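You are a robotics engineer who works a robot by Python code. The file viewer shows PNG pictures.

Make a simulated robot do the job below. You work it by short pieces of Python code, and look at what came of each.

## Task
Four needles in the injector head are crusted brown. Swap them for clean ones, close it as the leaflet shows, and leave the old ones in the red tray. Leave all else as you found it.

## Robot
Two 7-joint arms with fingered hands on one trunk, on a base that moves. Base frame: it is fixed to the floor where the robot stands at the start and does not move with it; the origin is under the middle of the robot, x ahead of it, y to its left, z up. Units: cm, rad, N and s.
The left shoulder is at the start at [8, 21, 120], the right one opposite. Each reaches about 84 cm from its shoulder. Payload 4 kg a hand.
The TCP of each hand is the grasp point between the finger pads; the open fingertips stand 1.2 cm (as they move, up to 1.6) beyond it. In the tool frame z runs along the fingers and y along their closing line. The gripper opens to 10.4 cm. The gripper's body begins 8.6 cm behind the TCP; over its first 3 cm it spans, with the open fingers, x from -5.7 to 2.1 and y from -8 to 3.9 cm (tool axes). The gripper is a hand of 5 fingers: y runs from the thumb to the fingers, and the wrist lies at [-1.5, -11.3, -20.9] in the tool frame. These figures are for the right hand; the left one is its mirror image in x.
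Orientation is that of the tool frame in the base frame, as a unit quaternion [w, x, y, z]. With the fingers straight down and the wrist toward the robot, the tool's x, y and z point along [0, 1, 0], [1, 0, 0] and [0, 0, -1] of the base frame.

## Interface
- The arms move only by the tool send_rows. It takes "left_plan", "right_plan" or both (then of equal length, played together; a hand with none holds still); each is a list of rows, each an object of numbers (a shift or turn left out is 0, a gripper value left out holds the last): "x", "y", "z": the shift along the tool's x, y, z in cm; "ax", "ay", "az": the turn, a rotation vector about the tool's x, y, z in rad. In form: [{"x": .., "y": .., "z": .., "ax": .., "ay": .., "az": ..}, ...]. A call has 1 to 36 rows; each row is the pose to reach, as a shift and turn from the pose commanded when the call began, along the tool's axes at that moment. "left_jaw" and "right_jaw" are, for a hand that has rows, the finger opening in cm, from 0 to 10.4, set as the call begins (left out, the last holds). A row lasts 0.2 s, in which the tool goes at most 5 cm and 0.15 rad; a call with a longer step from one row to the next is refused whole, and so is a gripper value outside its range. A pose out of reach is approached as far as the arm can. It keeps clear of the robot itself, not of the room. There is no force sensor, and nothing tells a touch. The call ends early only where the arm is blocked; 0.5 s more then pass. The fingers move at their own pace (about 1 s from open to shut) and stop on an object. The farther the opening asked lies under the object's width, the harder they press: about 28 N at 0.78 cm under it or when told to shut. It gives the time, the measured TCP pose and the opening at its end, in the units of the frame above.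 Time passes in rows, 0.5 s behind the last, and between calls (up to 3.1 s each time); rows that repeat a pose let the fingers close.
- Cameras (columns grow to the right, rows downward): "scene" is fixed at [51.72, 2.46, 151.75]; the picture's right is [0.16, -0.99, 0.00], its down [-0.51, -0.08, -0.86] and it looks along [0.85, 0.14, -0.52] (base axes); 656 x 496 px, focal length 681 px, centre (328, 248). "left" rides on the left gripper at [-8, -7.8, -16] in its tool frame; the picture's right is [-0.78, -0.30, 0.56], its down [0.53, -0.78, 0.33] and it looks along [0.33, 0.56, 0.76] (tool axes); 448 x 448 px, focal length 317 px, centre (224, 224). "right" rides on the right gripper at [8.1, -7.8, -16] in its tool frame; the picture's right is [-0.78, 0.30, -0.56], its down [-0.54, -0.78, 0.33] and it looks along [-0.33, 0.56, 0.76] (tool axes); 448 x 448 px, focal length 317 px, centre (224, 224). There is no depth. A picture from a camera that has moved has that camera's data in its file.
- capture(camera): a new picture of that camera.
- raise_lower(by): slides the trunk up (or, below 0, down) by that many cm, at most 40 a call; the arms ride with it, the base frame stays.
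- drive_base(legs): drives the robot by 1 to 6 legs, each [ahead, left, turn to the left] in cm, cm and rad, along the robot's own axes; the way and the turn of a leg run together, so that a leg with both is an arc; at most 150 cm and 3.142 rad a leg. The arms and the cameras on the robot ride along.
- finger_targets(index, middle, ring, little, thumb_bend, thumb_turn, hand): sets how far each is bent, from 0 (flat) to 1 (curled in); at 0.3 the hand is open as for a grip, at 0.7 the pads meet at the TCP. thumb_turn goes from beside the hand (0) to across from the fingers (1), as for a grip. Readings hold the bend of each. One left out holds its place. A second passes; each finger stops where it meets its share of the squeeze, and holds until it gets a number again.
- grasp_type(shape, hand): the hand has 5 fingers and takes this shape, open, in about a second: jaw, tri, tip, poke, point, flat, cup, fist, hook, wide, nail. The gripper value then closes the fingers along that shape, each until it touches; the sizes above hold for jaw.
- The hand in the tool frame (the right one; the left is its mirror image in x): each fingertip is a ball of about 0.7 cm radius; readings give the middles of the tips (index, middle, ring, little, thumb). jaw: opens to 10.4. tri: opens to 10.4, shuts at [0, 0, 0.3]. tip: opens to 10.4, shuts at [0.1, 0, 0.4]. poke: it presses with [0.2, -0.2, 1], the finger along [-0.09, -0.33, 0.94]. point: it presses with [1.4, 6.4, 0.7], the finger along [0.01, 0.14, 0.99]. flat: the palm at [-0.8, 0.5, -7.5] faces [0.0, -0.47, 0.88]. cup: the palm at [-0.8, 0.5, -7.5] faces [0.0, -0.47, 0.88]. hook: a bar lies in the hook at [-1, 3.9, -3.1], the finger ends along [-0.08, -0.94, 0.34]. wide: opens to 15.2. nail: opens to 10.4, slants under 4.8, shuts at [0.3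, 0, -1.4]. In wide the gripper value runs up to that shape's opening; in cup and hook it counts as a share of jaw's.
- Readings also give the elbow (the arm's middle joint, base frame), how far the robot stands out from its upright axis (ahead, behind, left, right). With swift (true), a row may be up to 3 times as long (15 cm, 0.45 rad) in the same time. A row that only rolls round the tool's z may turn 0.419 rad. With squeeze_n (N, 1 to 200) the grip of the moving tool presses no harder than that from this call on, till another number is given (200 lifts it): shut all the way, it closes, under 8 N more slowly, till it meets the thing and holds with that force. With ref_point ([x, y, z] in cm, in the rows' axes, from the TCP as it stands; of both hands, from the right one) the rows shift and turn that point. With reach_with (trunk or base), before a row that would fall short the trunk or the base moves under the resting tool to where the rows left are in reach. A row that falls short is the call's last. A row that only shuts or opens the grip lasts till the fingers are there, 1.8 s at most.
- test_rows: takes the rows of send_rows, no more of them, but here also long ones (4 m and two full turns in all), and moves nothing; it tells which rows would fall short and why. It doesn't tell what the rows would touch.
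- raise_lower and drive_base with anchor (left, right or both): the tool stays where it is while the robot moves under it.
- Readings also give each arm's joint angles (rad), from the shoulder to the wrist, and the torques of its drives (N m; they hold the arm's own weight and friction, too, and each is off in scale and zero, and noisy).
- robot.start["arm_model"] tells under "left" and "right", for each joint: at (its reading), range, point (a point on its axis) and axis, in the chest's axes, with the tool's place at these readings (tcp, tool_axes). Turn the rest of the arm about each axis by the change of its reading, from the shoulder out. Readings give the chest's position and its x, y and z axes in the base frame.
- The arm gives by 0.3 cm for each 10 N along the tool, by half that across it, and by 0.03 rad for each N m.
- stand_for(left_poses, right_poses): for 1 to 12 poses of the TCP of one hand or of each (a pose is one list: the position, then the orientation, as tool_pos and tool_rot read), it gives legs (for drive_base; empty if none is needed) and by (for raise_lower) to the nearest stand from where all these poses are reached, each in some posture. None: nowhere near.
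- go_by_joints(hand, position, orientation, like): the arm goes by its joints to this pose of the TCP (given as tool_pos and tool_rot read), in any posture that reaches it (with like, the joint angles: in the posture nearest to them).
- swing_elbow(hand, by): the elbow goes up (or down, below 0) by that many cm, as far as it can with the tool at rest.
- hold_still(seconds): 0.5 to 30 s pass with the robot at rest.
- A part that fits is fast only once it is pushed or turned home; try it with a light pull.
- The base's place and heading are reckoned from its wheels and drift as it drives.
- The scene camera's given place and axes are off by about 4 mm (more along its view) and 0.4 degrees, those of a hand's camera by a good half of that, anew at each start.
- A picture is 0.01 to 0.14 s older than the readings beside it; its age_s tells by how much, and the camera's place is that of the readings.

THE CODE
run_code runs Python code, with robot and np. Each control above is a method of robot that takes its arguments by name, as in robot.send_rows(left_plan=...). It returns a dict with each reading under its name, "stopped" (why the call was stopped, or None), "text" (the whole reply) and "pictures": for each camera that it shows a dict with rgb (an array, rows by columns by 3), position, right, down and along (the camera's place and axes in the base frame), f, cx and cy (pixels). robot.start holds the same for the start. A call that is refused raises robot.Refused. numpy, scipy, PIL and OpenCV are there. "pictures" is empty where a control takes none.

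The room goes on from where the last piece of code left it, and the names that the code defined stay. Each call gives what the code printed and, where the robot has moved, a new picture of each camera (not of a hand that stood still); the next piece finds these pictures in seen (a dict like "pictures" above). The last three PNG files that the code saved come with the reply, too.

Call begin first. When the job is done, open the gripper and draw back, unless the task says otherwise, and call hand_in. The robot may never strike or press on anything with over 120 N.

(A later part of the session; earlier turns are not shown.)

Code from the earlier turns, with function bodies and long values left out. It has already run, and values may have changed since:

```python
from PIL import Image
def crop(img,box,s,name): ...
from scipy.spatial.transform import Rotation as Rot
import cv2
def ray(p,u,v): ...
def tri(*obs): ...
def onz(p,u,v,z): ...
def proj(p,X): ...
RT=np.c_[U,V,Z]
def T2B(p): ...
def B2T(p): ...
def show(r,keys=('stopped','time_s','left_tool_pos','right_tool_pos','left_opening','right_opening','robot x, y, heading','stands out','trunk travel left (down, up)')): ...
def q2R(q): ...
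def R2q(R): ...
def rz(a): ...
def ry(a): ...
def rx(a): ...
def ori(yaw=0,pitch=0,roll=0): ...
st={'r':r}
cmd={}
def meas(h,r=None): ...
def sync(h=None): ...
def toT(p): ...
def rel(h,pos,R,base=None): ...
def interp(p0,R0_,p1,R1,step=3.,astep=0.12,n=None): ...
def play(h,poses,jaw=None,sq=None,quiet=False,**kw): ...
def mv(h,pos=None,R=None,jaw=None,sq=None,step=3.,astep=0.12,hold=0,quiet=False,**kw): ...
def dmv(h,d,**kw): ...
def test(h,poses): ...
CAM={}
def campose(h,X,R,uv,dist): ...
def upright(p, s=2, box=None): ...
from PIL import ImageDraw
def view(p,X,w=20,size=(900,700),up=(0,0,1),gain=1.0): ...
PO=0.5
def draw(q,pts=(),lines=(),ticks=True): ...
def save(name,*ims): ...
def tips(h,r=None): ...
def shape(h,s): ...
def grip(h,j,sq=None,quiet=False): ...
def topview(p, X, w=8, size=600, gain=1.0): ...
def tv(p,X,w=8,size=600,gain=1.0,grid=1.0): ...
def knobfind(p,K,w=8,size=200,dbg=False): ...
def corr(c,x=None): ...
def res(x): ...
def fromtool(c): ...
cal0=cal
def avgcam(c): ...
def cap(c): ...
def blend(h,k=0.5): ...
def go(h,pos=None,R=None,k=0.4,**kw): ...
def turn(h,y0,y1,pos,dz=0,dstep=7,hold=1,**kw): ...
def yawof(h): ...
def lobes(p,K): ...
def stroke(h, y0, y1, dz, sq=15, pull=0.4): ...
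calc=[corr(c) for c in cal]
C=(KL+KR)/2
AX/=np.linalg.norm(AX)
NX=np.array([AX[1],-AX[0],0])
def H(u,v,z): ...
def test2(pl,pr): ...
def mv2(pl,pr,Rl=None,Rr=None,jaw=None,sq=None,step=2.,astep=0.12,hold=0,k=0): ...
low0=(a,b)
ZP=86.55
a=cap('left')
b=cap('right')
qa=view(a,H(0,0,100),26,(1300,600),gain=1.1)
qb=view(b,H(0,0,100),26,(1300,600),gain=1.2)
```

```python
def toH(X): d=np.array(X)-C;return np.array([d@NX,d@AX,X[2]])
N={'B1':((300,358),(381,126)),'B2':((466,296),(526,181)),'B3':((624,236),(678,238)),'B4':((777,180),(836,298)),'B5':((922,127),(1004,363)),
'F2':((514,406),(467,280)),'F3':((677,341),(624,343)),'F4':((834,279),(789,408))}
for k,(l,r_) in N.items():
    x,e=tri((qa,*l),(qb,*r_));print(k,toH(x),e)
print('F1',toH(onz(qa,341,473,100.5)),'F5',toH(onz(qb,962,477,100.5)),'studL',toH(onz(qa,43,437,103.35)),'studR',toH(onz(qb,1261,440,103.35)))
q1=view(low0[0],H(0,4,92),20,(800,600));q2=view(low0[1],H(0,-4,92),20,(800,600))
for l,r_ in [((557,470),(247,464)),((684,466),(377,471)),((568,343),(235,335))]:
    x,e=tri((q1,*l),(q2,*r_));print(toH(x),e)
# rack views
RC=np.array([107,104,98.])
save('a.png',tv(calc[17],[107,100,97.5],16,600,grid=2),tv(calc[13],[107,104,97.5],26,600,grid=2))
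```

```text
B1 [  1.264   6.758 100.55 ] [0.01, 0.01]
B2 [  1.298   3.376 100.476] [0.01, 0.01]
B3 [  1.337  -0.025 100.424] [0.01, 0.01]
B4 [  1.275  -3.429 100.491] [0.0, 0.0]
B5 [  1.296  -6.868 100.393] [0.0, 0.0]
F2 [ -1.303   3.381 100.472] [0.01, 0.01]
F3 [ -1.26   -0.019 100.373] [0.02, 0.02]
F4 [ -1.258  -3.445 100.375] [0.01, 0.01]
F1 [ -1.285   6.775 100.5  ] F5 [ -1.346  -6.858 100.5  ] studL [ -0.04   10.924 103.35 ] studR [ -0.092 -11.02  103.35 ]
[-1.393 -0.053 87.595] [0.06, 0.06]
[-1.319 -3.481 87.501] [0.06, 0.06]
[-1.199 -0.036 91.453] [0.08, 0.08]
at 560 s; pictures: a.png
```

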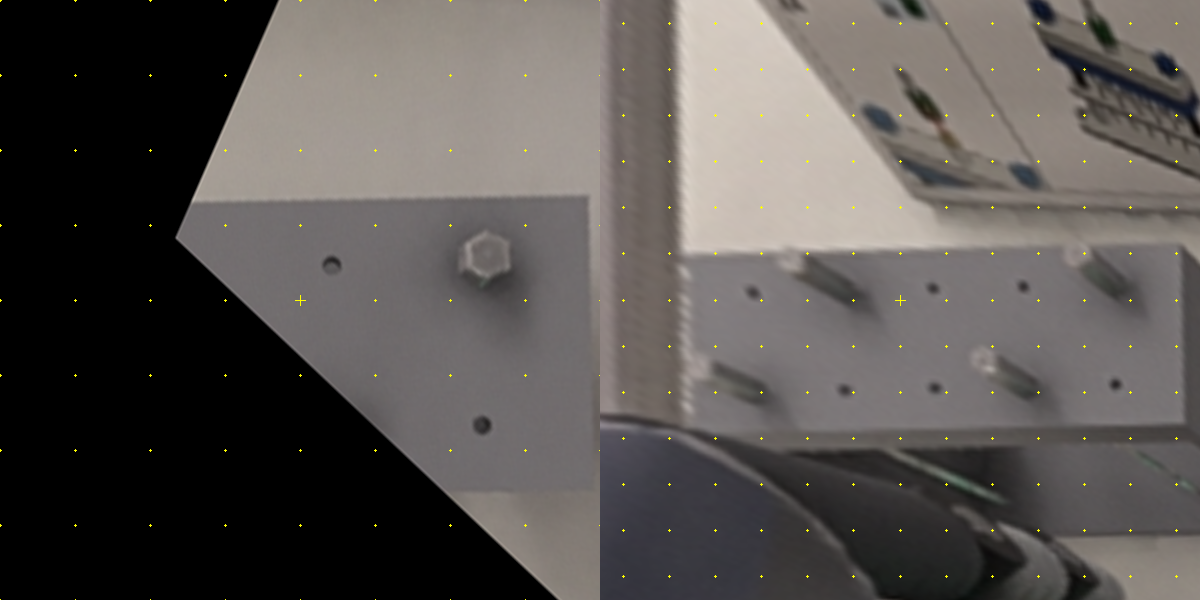

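```python
mv2(H(-8,20,114),H(-6,-14,114),ori(-50,20),ori(0),step=3,k=0.5)
shape('right','tip');shape('left','tip')
grip('right',2.0);grip('left',2.0)
Xv=np.array([95,58,113.])
go('right',Xv,ori(20))
R=ori(-80,35);p=campose('left',Xv+[0,0,3],R,(330,190),26);print(p,p+R@CAM['left'][0]);print(test('left',[(p,R)]))
```

```text
left [ 90.97   86.911 113.94 ] err [-0.05   0.032 -0.06 ] [-0.3 -0.1  0.1] open 7.41
right [ 93.794  53.088 113.85 ] err [ 0.003  0.155 -0.15 ] [-0.1  0.1  0.1] open 7.35
right at [ 93.805  53.071 113.85 ] err [ 0.012  0.061 -0.075] 0.001 open 1.61 t 566.8
left at [ 90.967  86.897 113.93 ] err [-0.028  0.002 -0.04 ] 0.003 open 1.88 t 568.7
right at [ 94.989  58.179 112.99 ] err [-0.011  0.179 -0.01 ] 0.011 open 1.83 t 569.8
[101.155  67.322 118.148] [ 90.467  81.25  126.718]
every row is in reach
left fingertips at the last pose, as now bent (base frame): [[120.8, -2.3, 118.7], [123.5, 1.5, 121.7], [125.3, 1.5, 122.2], [126.5, 1.5, 122.7], [122.0, 0.3, 116.8]]
at 570 s; pictures: scene, right, left
```

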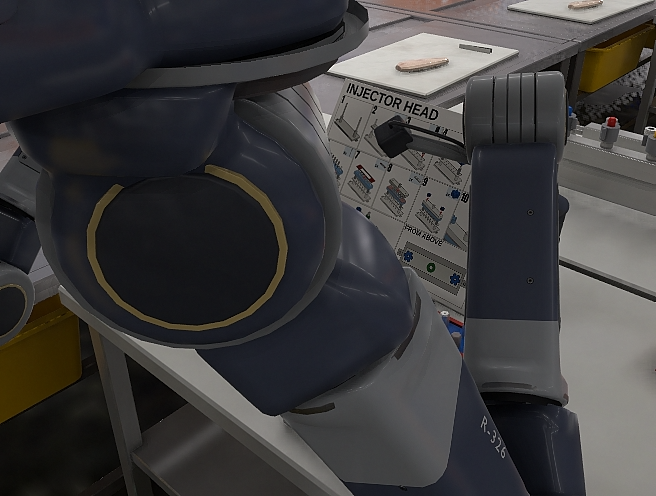

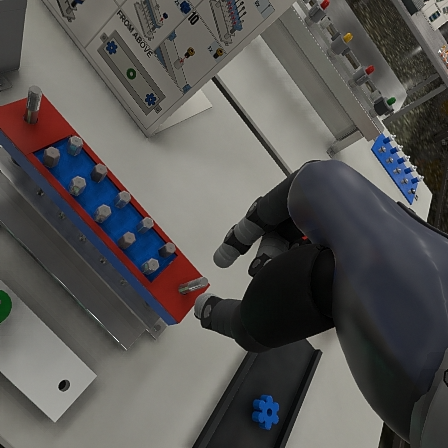

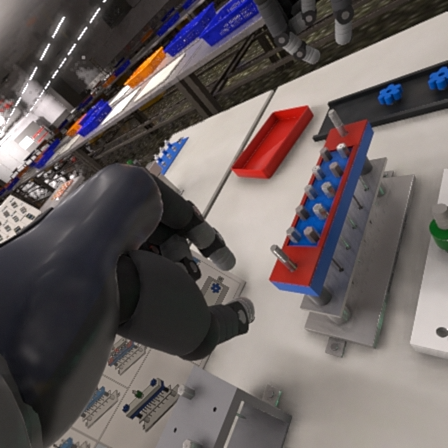

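```python
R=ori(-80,50);p=campose('left',Xv+[0,0,3],R,(320,180),29);print(p,p+R@CAM['left'][0]);print(test('left',[(p,R)]))
go('left',p,R,hold=1)
def planeview(p,O,ex,ey,w,size=(700,700),gain=1.,grid=1.):
    s=w/size[0];ex=np.array(ex,float);ey=np.array(ey,float)
    M=np.c_[ex*s,ey*s,np.array(O)-ex*s*size[0]/2-ey*s*size[1]/2-p['position']]
    Kp=np.array([[p['f'],0,p['cx']-PO],[0,p['f'],p['cy']-PO],[0,0,1]])
    im=cv2.warpPerspective(p['rgb'],Kp@np.c_[p['right'],p['down'],p['along']].T@M,size,flags=cv2.INTER_CUBIC|cv2.WARP_INVERSE_MAP)
    im=Image.fromarray(np.clip(im.astype(float)*gain,0,255).astype(np.uint8));D=ImageDraw.Draw(im)
    if grid:
      for i in range(-30,31):
        for j in range(-30,31):
            x=size[0]/2+i*grid/s;y=size[1]/2+j*grid/s;k=5 if i==j==0 else 1
            D.line([x-k,y,x+k,y],fill=(255,255,0));D.line([x,y-k,x,y+k],fill=(255,255,0))
    return im
a=cap('left');p,R=a['R'];print(R.T@(a['position']-p),tips('right'))
im1=planeview(a,p,-R[:,1],R[:,2],14,gain=1.5)
grip('right',1.0);a=cap('left');p,R=a['R'];print(tips('right'))
save('a.png',im1,planeview(a,p,-R[:,1],R[:,2],14,gain=1.5))
```

```text
[100.307  70.63  115.28 ] [ 89.326  86.22  119.528]
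every row is in reach
left fingertips at the last pose, as now bent (base frame): [[122.1, 1.1, 116.2], [125.0, 5.5, 118.0], [126.8, 5.6, 118.3], [128.1, 5.6, 118.6], [123.0, 3.2, 113.7]]
left at [100.431  70.651 115.11 ] err [ 0.124  0.021 -0.17 ] 0.006 open 1.91 t 571.9
[28.115  4.436 -6.579] [[ 0.09  1.57  0.41]
 [-0.89 -0.44 -4.65]
 [-2.58 -0.68 -5.62]
 [-3.55 -0.8  -6.26]
 [-0.05 -1.77  0.28]]
right at [ 94.939  58.146 112.95 ] err [-0.056  0.074 -0.046] 0.006 open 0.89 t 573.0
[[ 0.05  1.17  0.44]
 [-0.82 -0.3  -4.73]
 [-2.52 -0.68 -5.49]
 [-3.55 -0.8  -6.26]
 [-0.09 -1.24  0.3 ]]
at 573 s; pictures: scene, right, left, a.png
```

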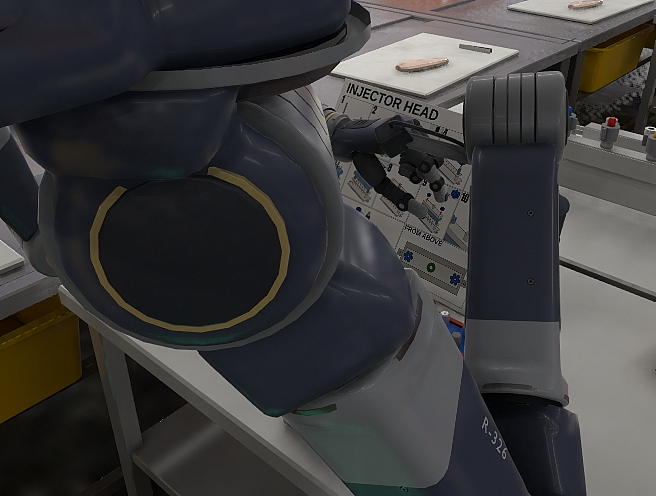

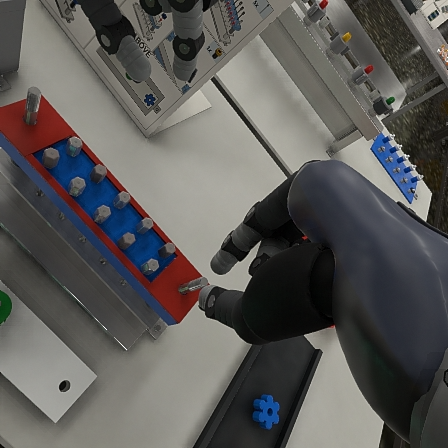

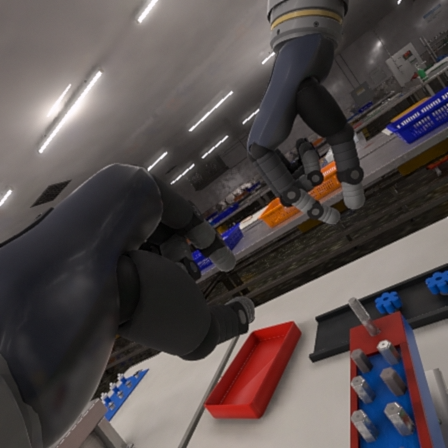

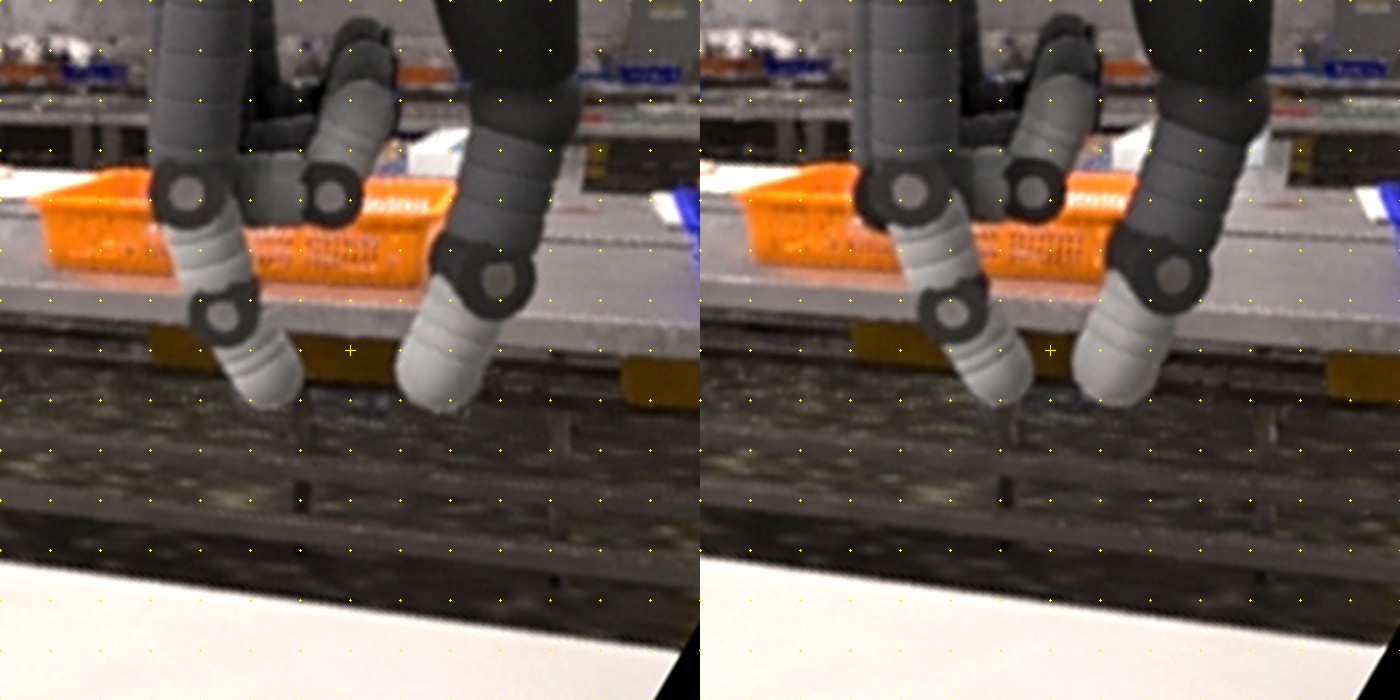

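```python
save('a.png',tv(calc[5],[130,36,88],30,600,grid=2),tv(corr(avgcam(cal0[3])),[130,36,88],30,600,grid=2))
save('b.png',tv(calc[16],[130,36,88],30,600,grid=2),tv(calc[5],[130,36,85.2],30,600,grid=2))
def pose(p,R): return [float(x) for x in T2B(p)]+R2q(RT@R)
ps=[pose(H(-1.3,6.8,100.4),ori(48)),pose(H(1.3,-6.8,100.4),ori(48)),pose(H(-1.3,6.8,114),ori(48)),pose([128,31,87.5],ori(-12,20)),pose([130,42,99],ori(-12,20))]
r=robot.stand_for(right_poses=ps);print(r['text'])
```

```text
legs: [[15.0, 0.0, 0.0]]
by: -20.0
at 573 s; pictures: scene, a.png, b.png
```

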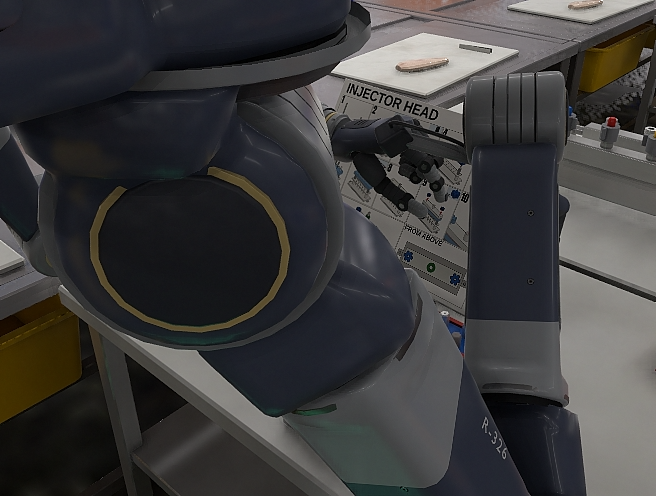

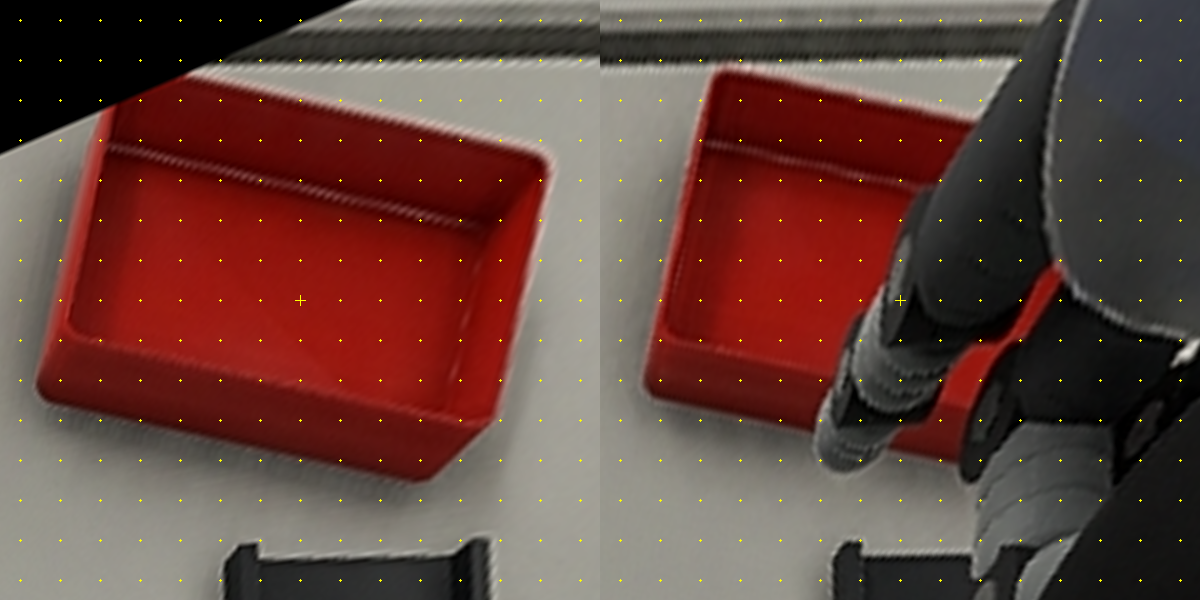

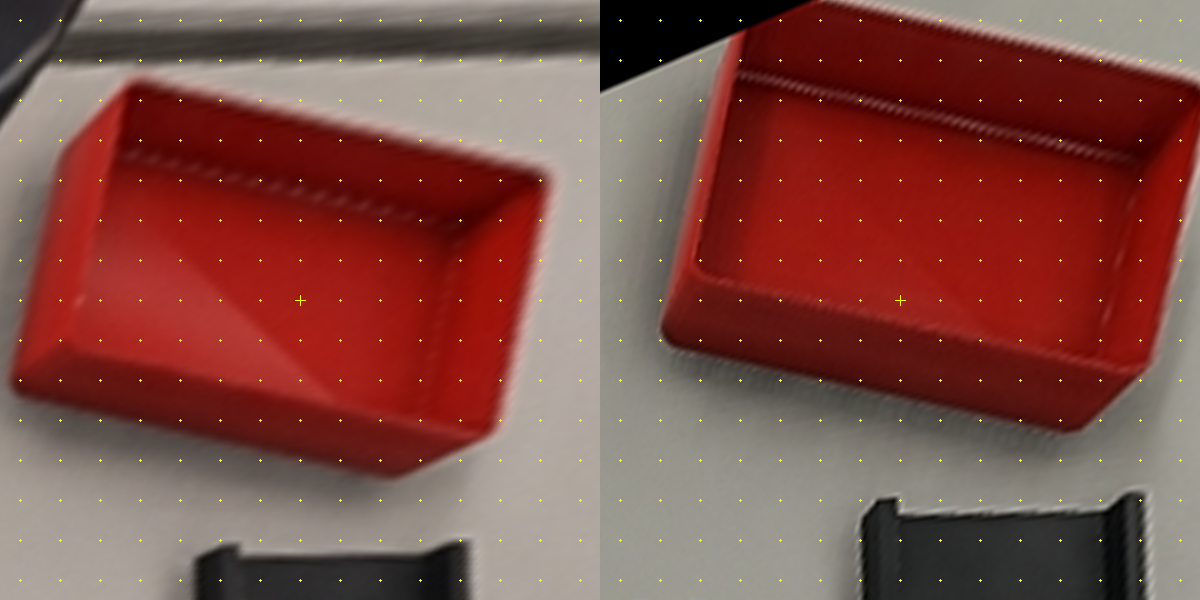

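```python
mv2([84,100,122],[88,58,122],ori(-50,20),ori(30),step=3,k=0.5)
r=robot.drive_base(legs=[[5,-12,0]]);st['r']=r;show(r)
r=robot.raise_lower(by=-10);st['r']=r;show(r);sync();print(cmd['left'][0],cmd['right'][0],B2T([*r['robot x, y, heading'][:2],0]))
print(B2T(st['r']['left_elbow']),B2T(st['r']['right_elbow']))
TC=np.array([132.4,35.8,85.3]);TA=np.array([np.sin(np.radians(12.8)),np.cos(np.radians(12.8)),0]);TN=np.array([TA[1],-TA[0],0])
for pit in (20,30,40):
    print(pit,test('right',[(H(-1.3,6.8,114),ori(48)),(H(-1.3,6.8,100.4),ori(48)),(H(-1.3,6.8,114),ori(48)),(TC+2*TA+[0,0,16],ori(-12.8,pit)),(TC-5*TA+[0,0,2],ori(-12.8,pit))]))
```

```text
left [ 84.069  99.917 122.16 ] err [ 0.069 -0.083  0.16 ] [-0.2  0.3 -0.1] open 1.91
right [ 87.912  58.009 122.   ] err [-0.088  0.009  0.   ] [ 0.2 -0.2  0.1] open 0.93
{'stopped': None, 'time_s': 578.2, 'left_tool_pos': [123.11, 22.97, 122.12], 'right_tool_pos': [103.01, -14.05, 121.96], 'left_opening': 1.91, 'right_opening': 0.93, 'robot x, y, heading': [76.66, 20.03, -0.575], 'stands out': [45.9, 27.0, 47.6, 44.6], 'trunk travel left (down, up)': [-77.4, 6.6]}
{'stopped': None, 'time_s': 580.0, 'left_tool_pos': [123.09, 23.23, 112.24], 'right_tool_pos': [102.96, -13.91, 112.14], 'left_opening': 1.91, 'right_opening': 0.93, 'robot x, y, heading': [76.66, 20.05, -0.573], 'stands out': [45.8, 27.0, 47.8, 44.5], 'trunk travel left (down, up)': [-67.4, 16.6]}
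[ 89.004  88.142 112.24 ] [ 93.109  46.097 112.14 ] [52.307 59.521  0.   ]
[ 62.426  95.496 103.58 ] [ 75.531  22.4   109.58 ]
20 every row is in reach
right fingertips at the last pose, as now bent (base frame): [[127.0, -48.8, 87.3], [124.1, -47.2, 91.6], [122.6, -47.9, 92.3], [121.6, -48.4, 92.9], [125.4, -47.2, 86.6]]
30 every row is in reach
right fingertips at the last pose, as now bent (base frame): [[127.0, -48.8, 87.5], [123.6, -46.7, 91.2], [122.0, -47.3, 91.8], [120.9, -47.7, 92.3], [125.5, -47.3, 86.4]]
40 every row is in reach
right fingertips at the last pose, as now bent (base frame): [[127.0, -48.8, 87.7], [123.2, -46.2, 90.7], [121.5, -46.7, 91.2], [120.4, -47.1, 91.5], [125.6, -47.5, 86.3]]
at 580 s; pictures: scene, right, left
```

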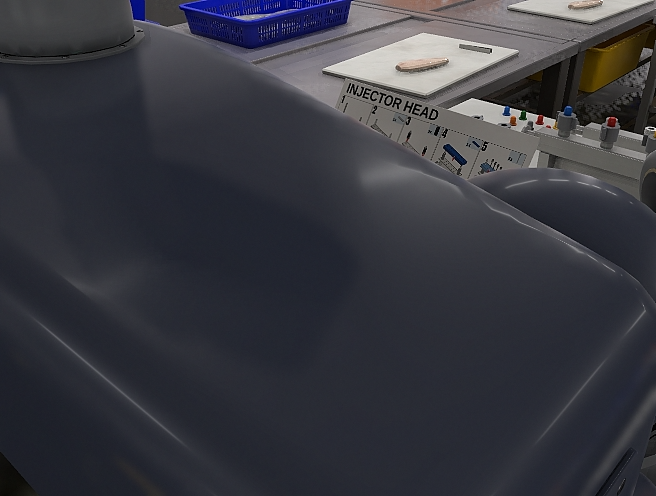

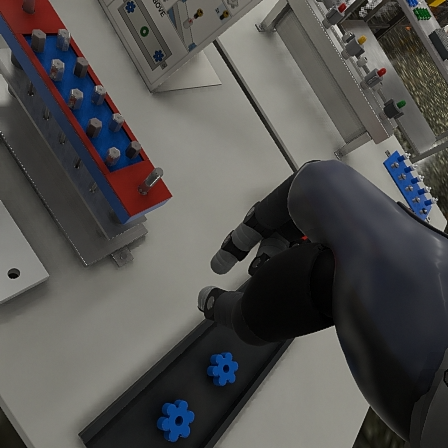

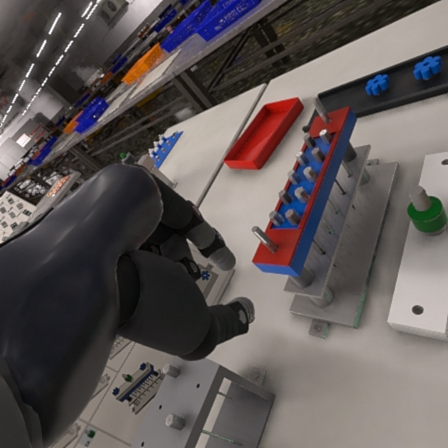

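```python
ZT=100.45
NP={f'{r_}{i+1}':(u,6.8-3.4*i) for r_,u in (('F',-1.3),('B',1.3)) for i in range(5)}
def NH(k,z=ZT): return H(*NP[k],z)
go('right',NH('B5',107),ori(48),jaw=2.2,hold=1)
go('left',[90,86,108],ori(-50,20),hold=1)
a=cap('left');b=cap('right')
pts=[NH(k) for k in NP]+[H(0,11,103.35),H(0,-11,103.35)]
qa=view(a,H(0,0,101),18,(800,800),gain=1.1);qb=view(b,H(0,-2,101),16,(800,800),gain=1.3)
save('a.png',draw(qa,pts),draw(qb,pts))
```

```text
right at [101.082  60.557 106.83 ] err [ 0.156  0.26  -0.17 ] 0.007 open 2.17 t 581.9
left at [ 89.927  85.99  107.88 ] err [-0.073 -0.01  -0.12 ] 0.006 open 1.91 t 582.8
at 583 s; pictures: scene, right, left, a.png
```

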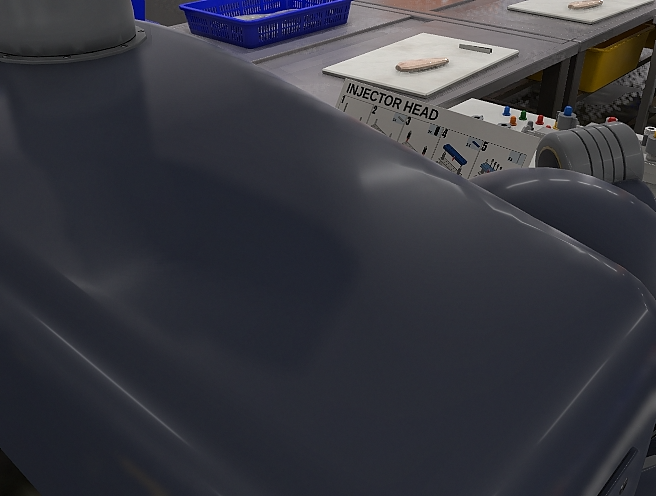

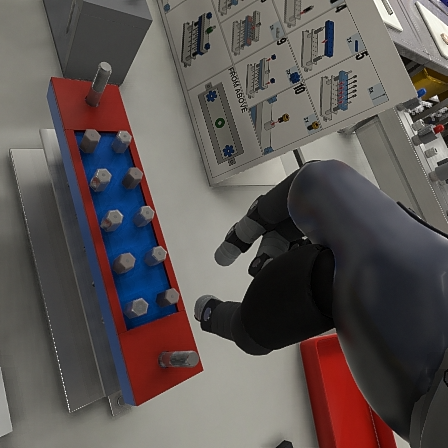

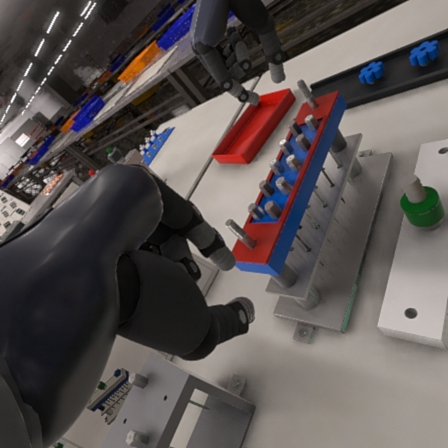

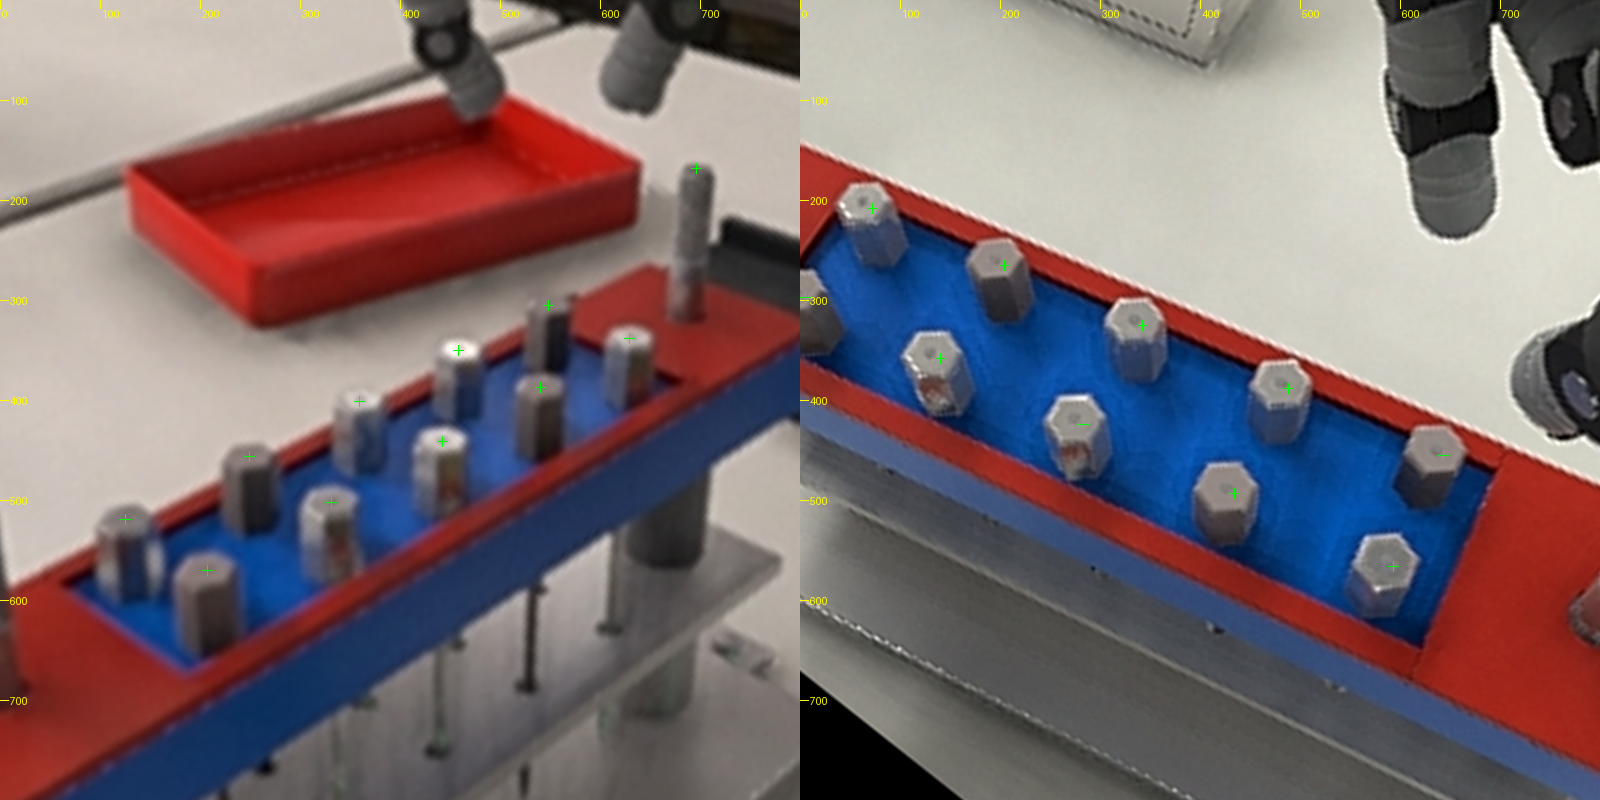

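```python
C0=C.copy();C=C+np.array([0,0.15,0])
go('right',NH('B5',102.2),ori(48),step=1.5,hold=1)
go('right',NH('B5',102.2),ori(48),k=0.3)
b0=cap('right')
go('right',NH('B5',100.4),ori(48),step=0.6,hold=1,k=0)
a=cap('left');b=cap('right')
grip('right',0,sq=10);print(tips('right')[[0,4]])
a_=cap('left');b_=cap('right')
X=NH('B5')
save('a.png',draw(view(a,X,9,(500,500),gain=1.2),[X]),draw(view(b0,X,9,(500,500),gain=1.3),[X]),draw(view(b,X,9,(500,500),gain=1.3),[X]))
save('b.png',draw(view(a_,X,9,(500,500),gain=1.2),[X]),draw(view(b_,X,9,(500,500),gain=1.3),[X]))
```

```text
right at [101.086  60.318 102.35 ] err [ 0.161 -0.129  0.15 ] 0.003 open 2.17 t 584.6
right at [101.005  60.42  102.06 ] err [ 0.08  -0.027 -0.14 ] 0.003 open 2.17 t 585.4
right at [100.984  60.201 100.43 ] err [ 0.059 -0.246  0.03 ] 0.007 open 2.2 t 586.6
right at [101.098  60.301 100.44 ] err [ 0.172 -0.145  0.04 ] 0.005 open 0.93 t 588.1
[[ 0.19  1.14  0.4 ]
 [ 0.01 -1.05  0.17]]
at 588 s; pictures: scene, right, a.png, b.png
```

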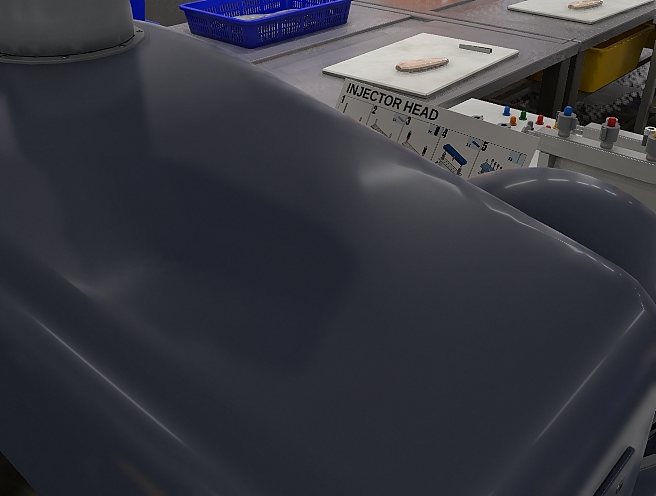

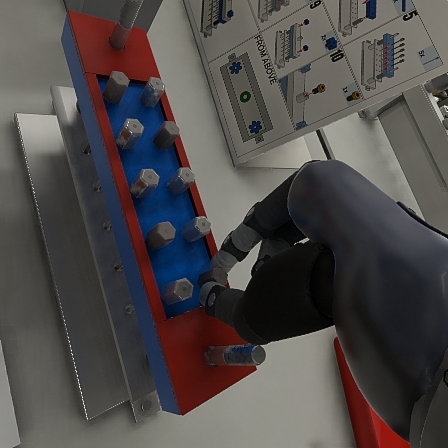

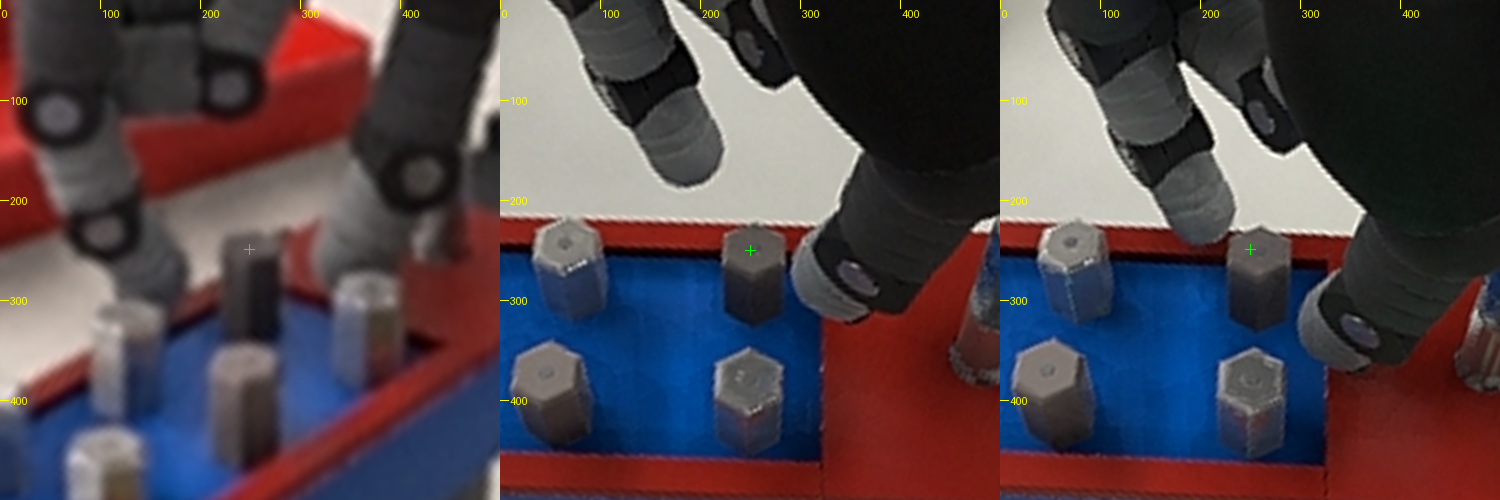

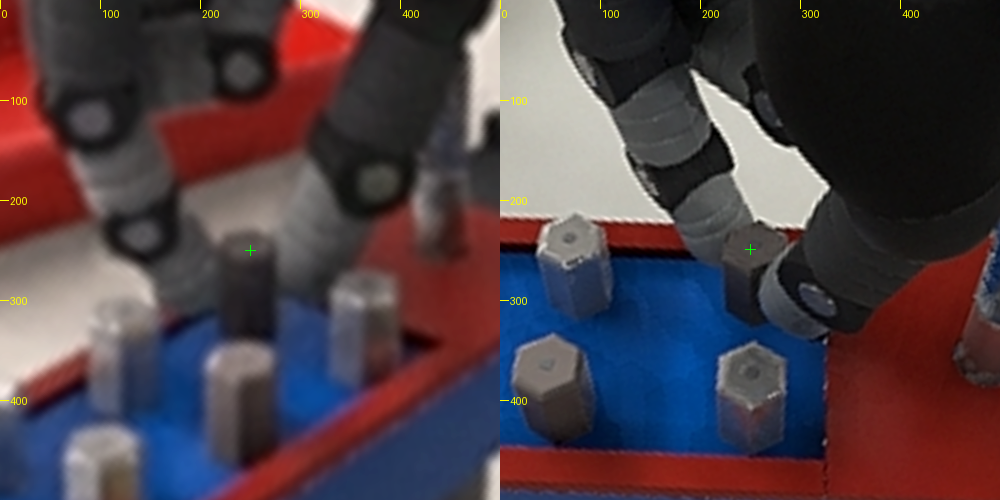

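```python
dmv('right',[0,0,1.5],step=0.3,hold=1)
a_=cap('left');b_=cap('right')
save('b.png',draw(view(a_,X,9,(500,500),gain=1.2),[X]),draw(view(b_,X,9,(500,500),gain=1.3),[X]))
```

```text
right at [101.031  60.329 102.   ] err [ 0.105 -0.118  0.1  ] 0.005 open 0.93 t 589.4
at 589 s; pictures: scene, right, b.png
```

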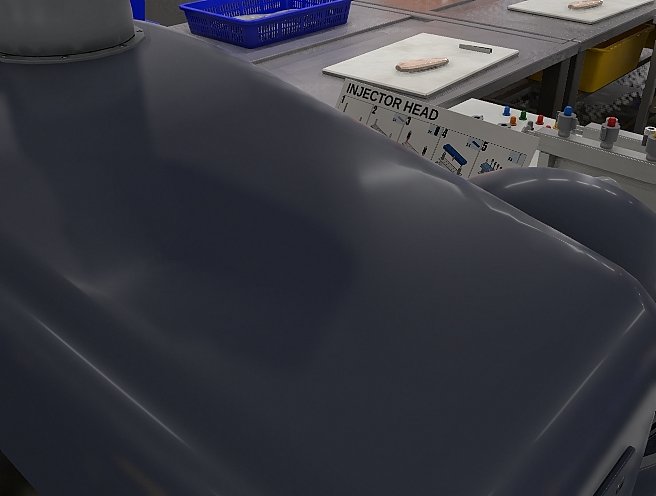

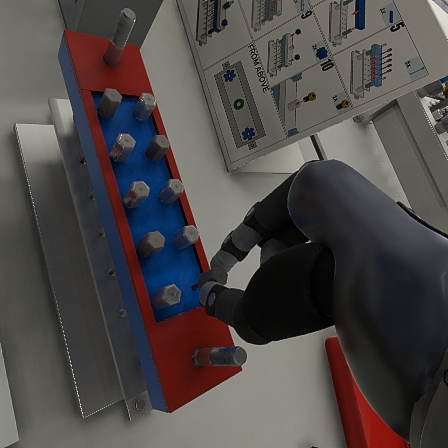

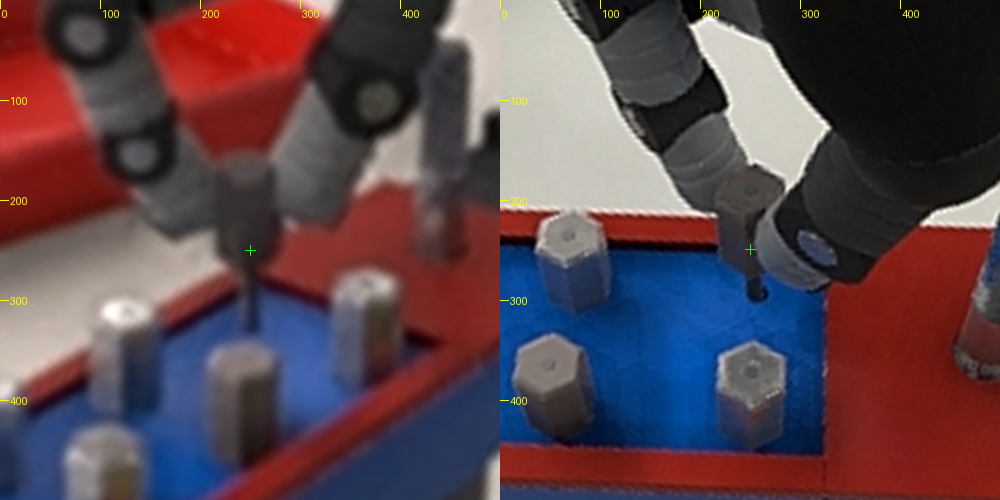

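```python
dmv('right',[0,0,10.6],step=0.8,hold=1)
a_=cap('left');b_=cap('right');X=NH('B5',98.7)
save('a.png',draw(view(a_,X+[0,0,6],12,(500,900),gain=1.2),[X]),draw(view(b_,X+[0,0,3],9,(600,900),gain=1.3),[X]))
```

```text
right at [101.017  60.368 112.49 ] err [ 0.091 -0.079 -0.01 ] 0.004 open 0.88 t 592.6
at 593 s; pictures: scene, right, a.png
```

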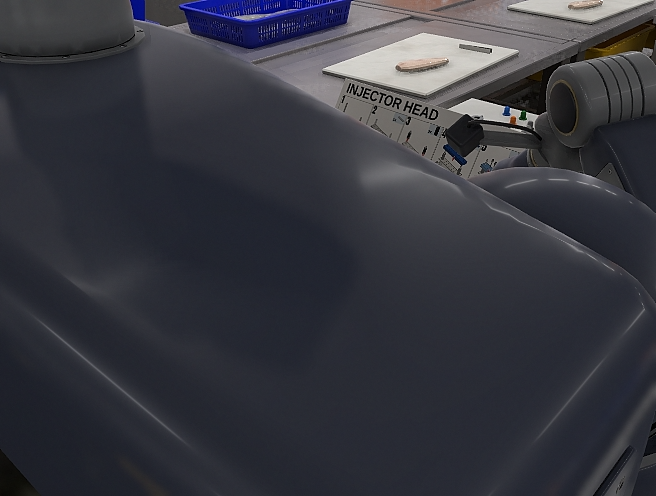

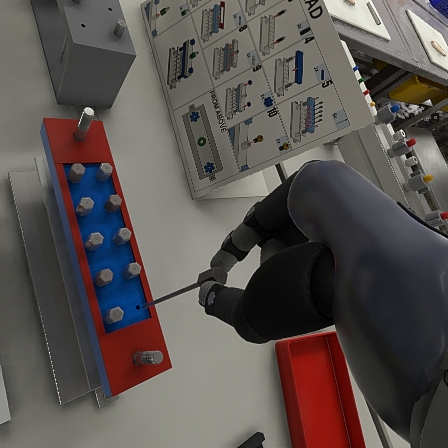

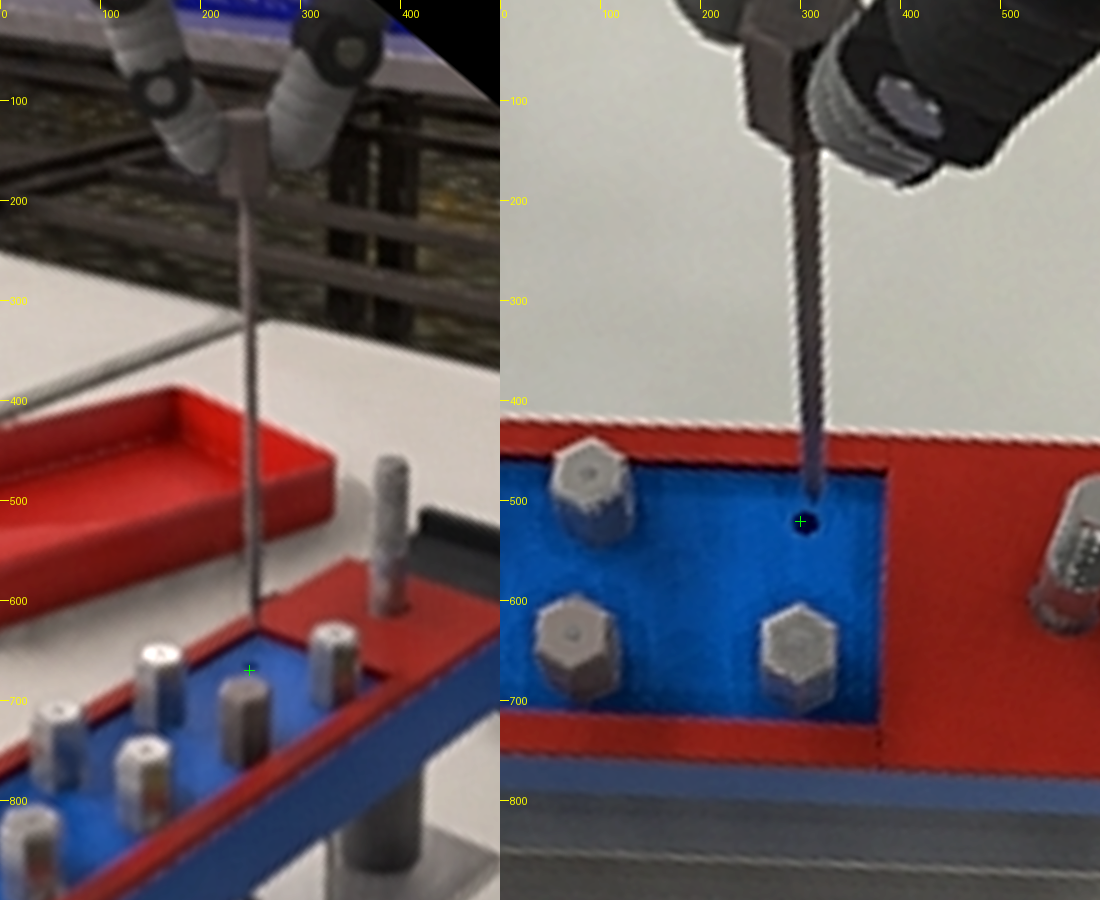

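```python
LN=12.5
def traypose(P0,th,roll,pit=20):
    R0_=ori(-12.8,pit);zt=R0_[:,2];R=R0_@Rot.from_euler('y',roll,degrees=True).as_matrix()
    n=np.cos(np.radians(th))*zt+np.sin(np.radians(th))*TA
    return P0-LN*n-0.4*R[:,2],R
P0=TC+7*TA+2.5*TN;P0[2]=85.2
p,R=traypose(P0,25,25);print(p,R[:,2])
dmv('right',[0,0,6],step=1.5)
print(test('right',[([108,45,117],ori(10,10)),(p+[0,0,6],R),(p,R)]+[traypose(P0,t,25*(1-(t-25)/55)) for t in range(30,81,10)]))
go('right',[108,45,117],ori(10,10),step=2.5,astep=0.08)
go('right',p+[0,0,8],R,step=2,astep=0.08)
go('right',p+[0,0,2],R,step=1.5,hold=1)
b=cap('right');a=cap('left')
tr=[TC+a_*10*TA+b_*6.5*TN for a_,b_ in [(1,1),(1,-1),(-1,-1),(-1,1),(1,1)]]
save('a.png',draw(view(b,TC,30,(800,700)),[P0,P0+[0,0,2]],[tr]),draw(view(a,TC+[0,0,5],36,(700,700)),[P0],[tr]))
```

```text
[131.282  37.642  96.186] [ 0.396  0.343 -0.852]
right at [100.95   60.359 118.61 ] err [ 0.024 -0.088  0.11 ] 0.004 open 0.88 t 593.7
right hand would fall short: row 9 (row 9: joint 4 at its end (1 is at the shoulder); short by 1.2 cm and 0.035 rad; the last pose is in reach with the trunk moved by -5.0 cm; with reach_with the robot looks for a place from which the rows are in reach)
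right fingertips at the last pose, as now bent (base frame): [[127.8, -50.1, 87.6], [124.9, -48.3, 93.0], [123.3, -49.1, 93.6], [122.3, -49.8, 94.1], [126.5, -48.7, 86.9]]
right at [108.247  44.749 117.01 ] err [ 0.247 -0.251  0.01 ] 0.004 open 0.88 t 596.0
right at [131.015  37.729 104.05 ] err [-0.266  0.088 -0.136] 0.005 open 0.93 t 599.9
right at [131.488  37.53   98.25 ] err [ 0.207 -0.112  0.064] 0.005 open 0.92 t 601.7
at 602 s; pictures: scene, right, a.png
```

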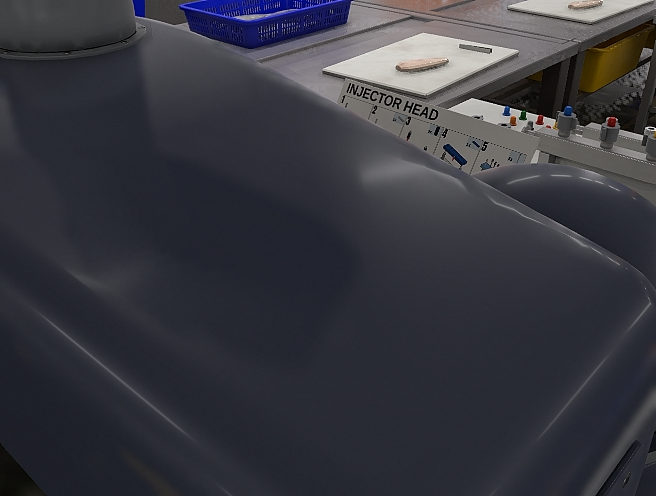

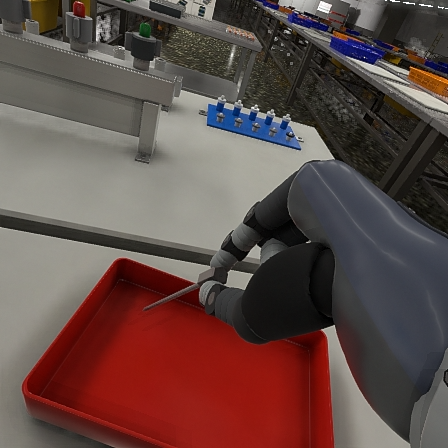

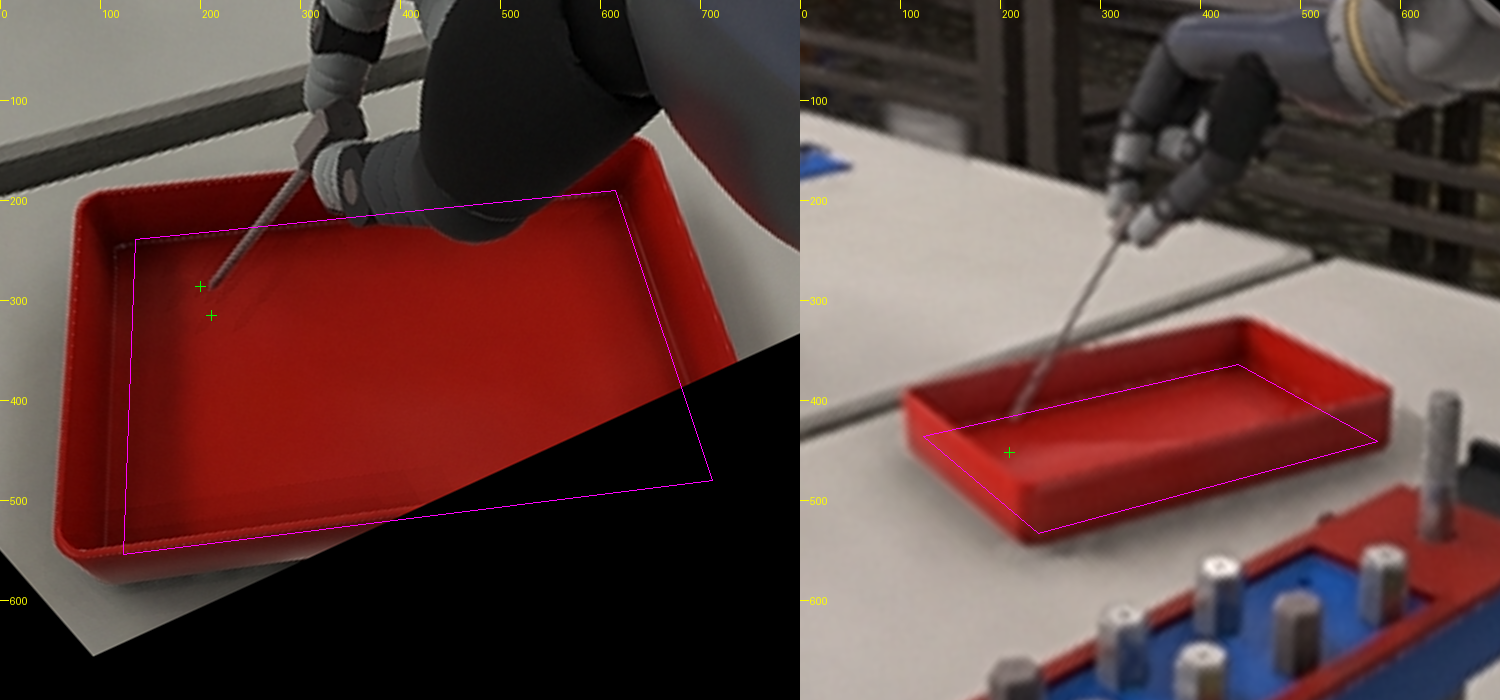

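```python
def arc(P0,pit=26): return [traypose(P0,t,25*(1-(t-25)/55),pit) for t in np.arange(25,80.1,5)]
P0=TC+7.5*TA+2*TN;P0[2]=85.2
ps=arc(P0);print(test('right',ps))
go('right',ps[0][0]+[0,0,1],ps[0][1],step=1)
mv('right',*ps[0],step=0.4,sq=5)
play('right',ps[1:6],sq=5)
b=cap('right');a=cap('left')
save('a.png',draw(view(b,TC,30,(800,700)),[P0],[tr]),draw(view(a,TC+[0,0,5],36,(700,700)),[P0],[tr]))
```

```text
every row is in reach
right fingertips at the last pose, as now bent (base frame): [[127.7, -49.0, 87.6], [124.3, -46.8, 92.7], [122.7, -47.6, 93.2], [121.7, -48.2, 93.6], [126.2, -47.7, 86.9]]
right at [129.757  38.521  96.73 ] err [-0.049  0.031  0.022] 0.007 open 0.92 t 602.9
right at [129.73   38.454  95.7  ] err [-0.077 -0.036 -0.008] 0.003 open 0.78 t 603.9
right at [130.171  34.263  92.77 ] err [-0.098  0.204 -0.001] 0.006 open 0.9 t 605.5
at 605 s; pictures: scene, right, a.png
```

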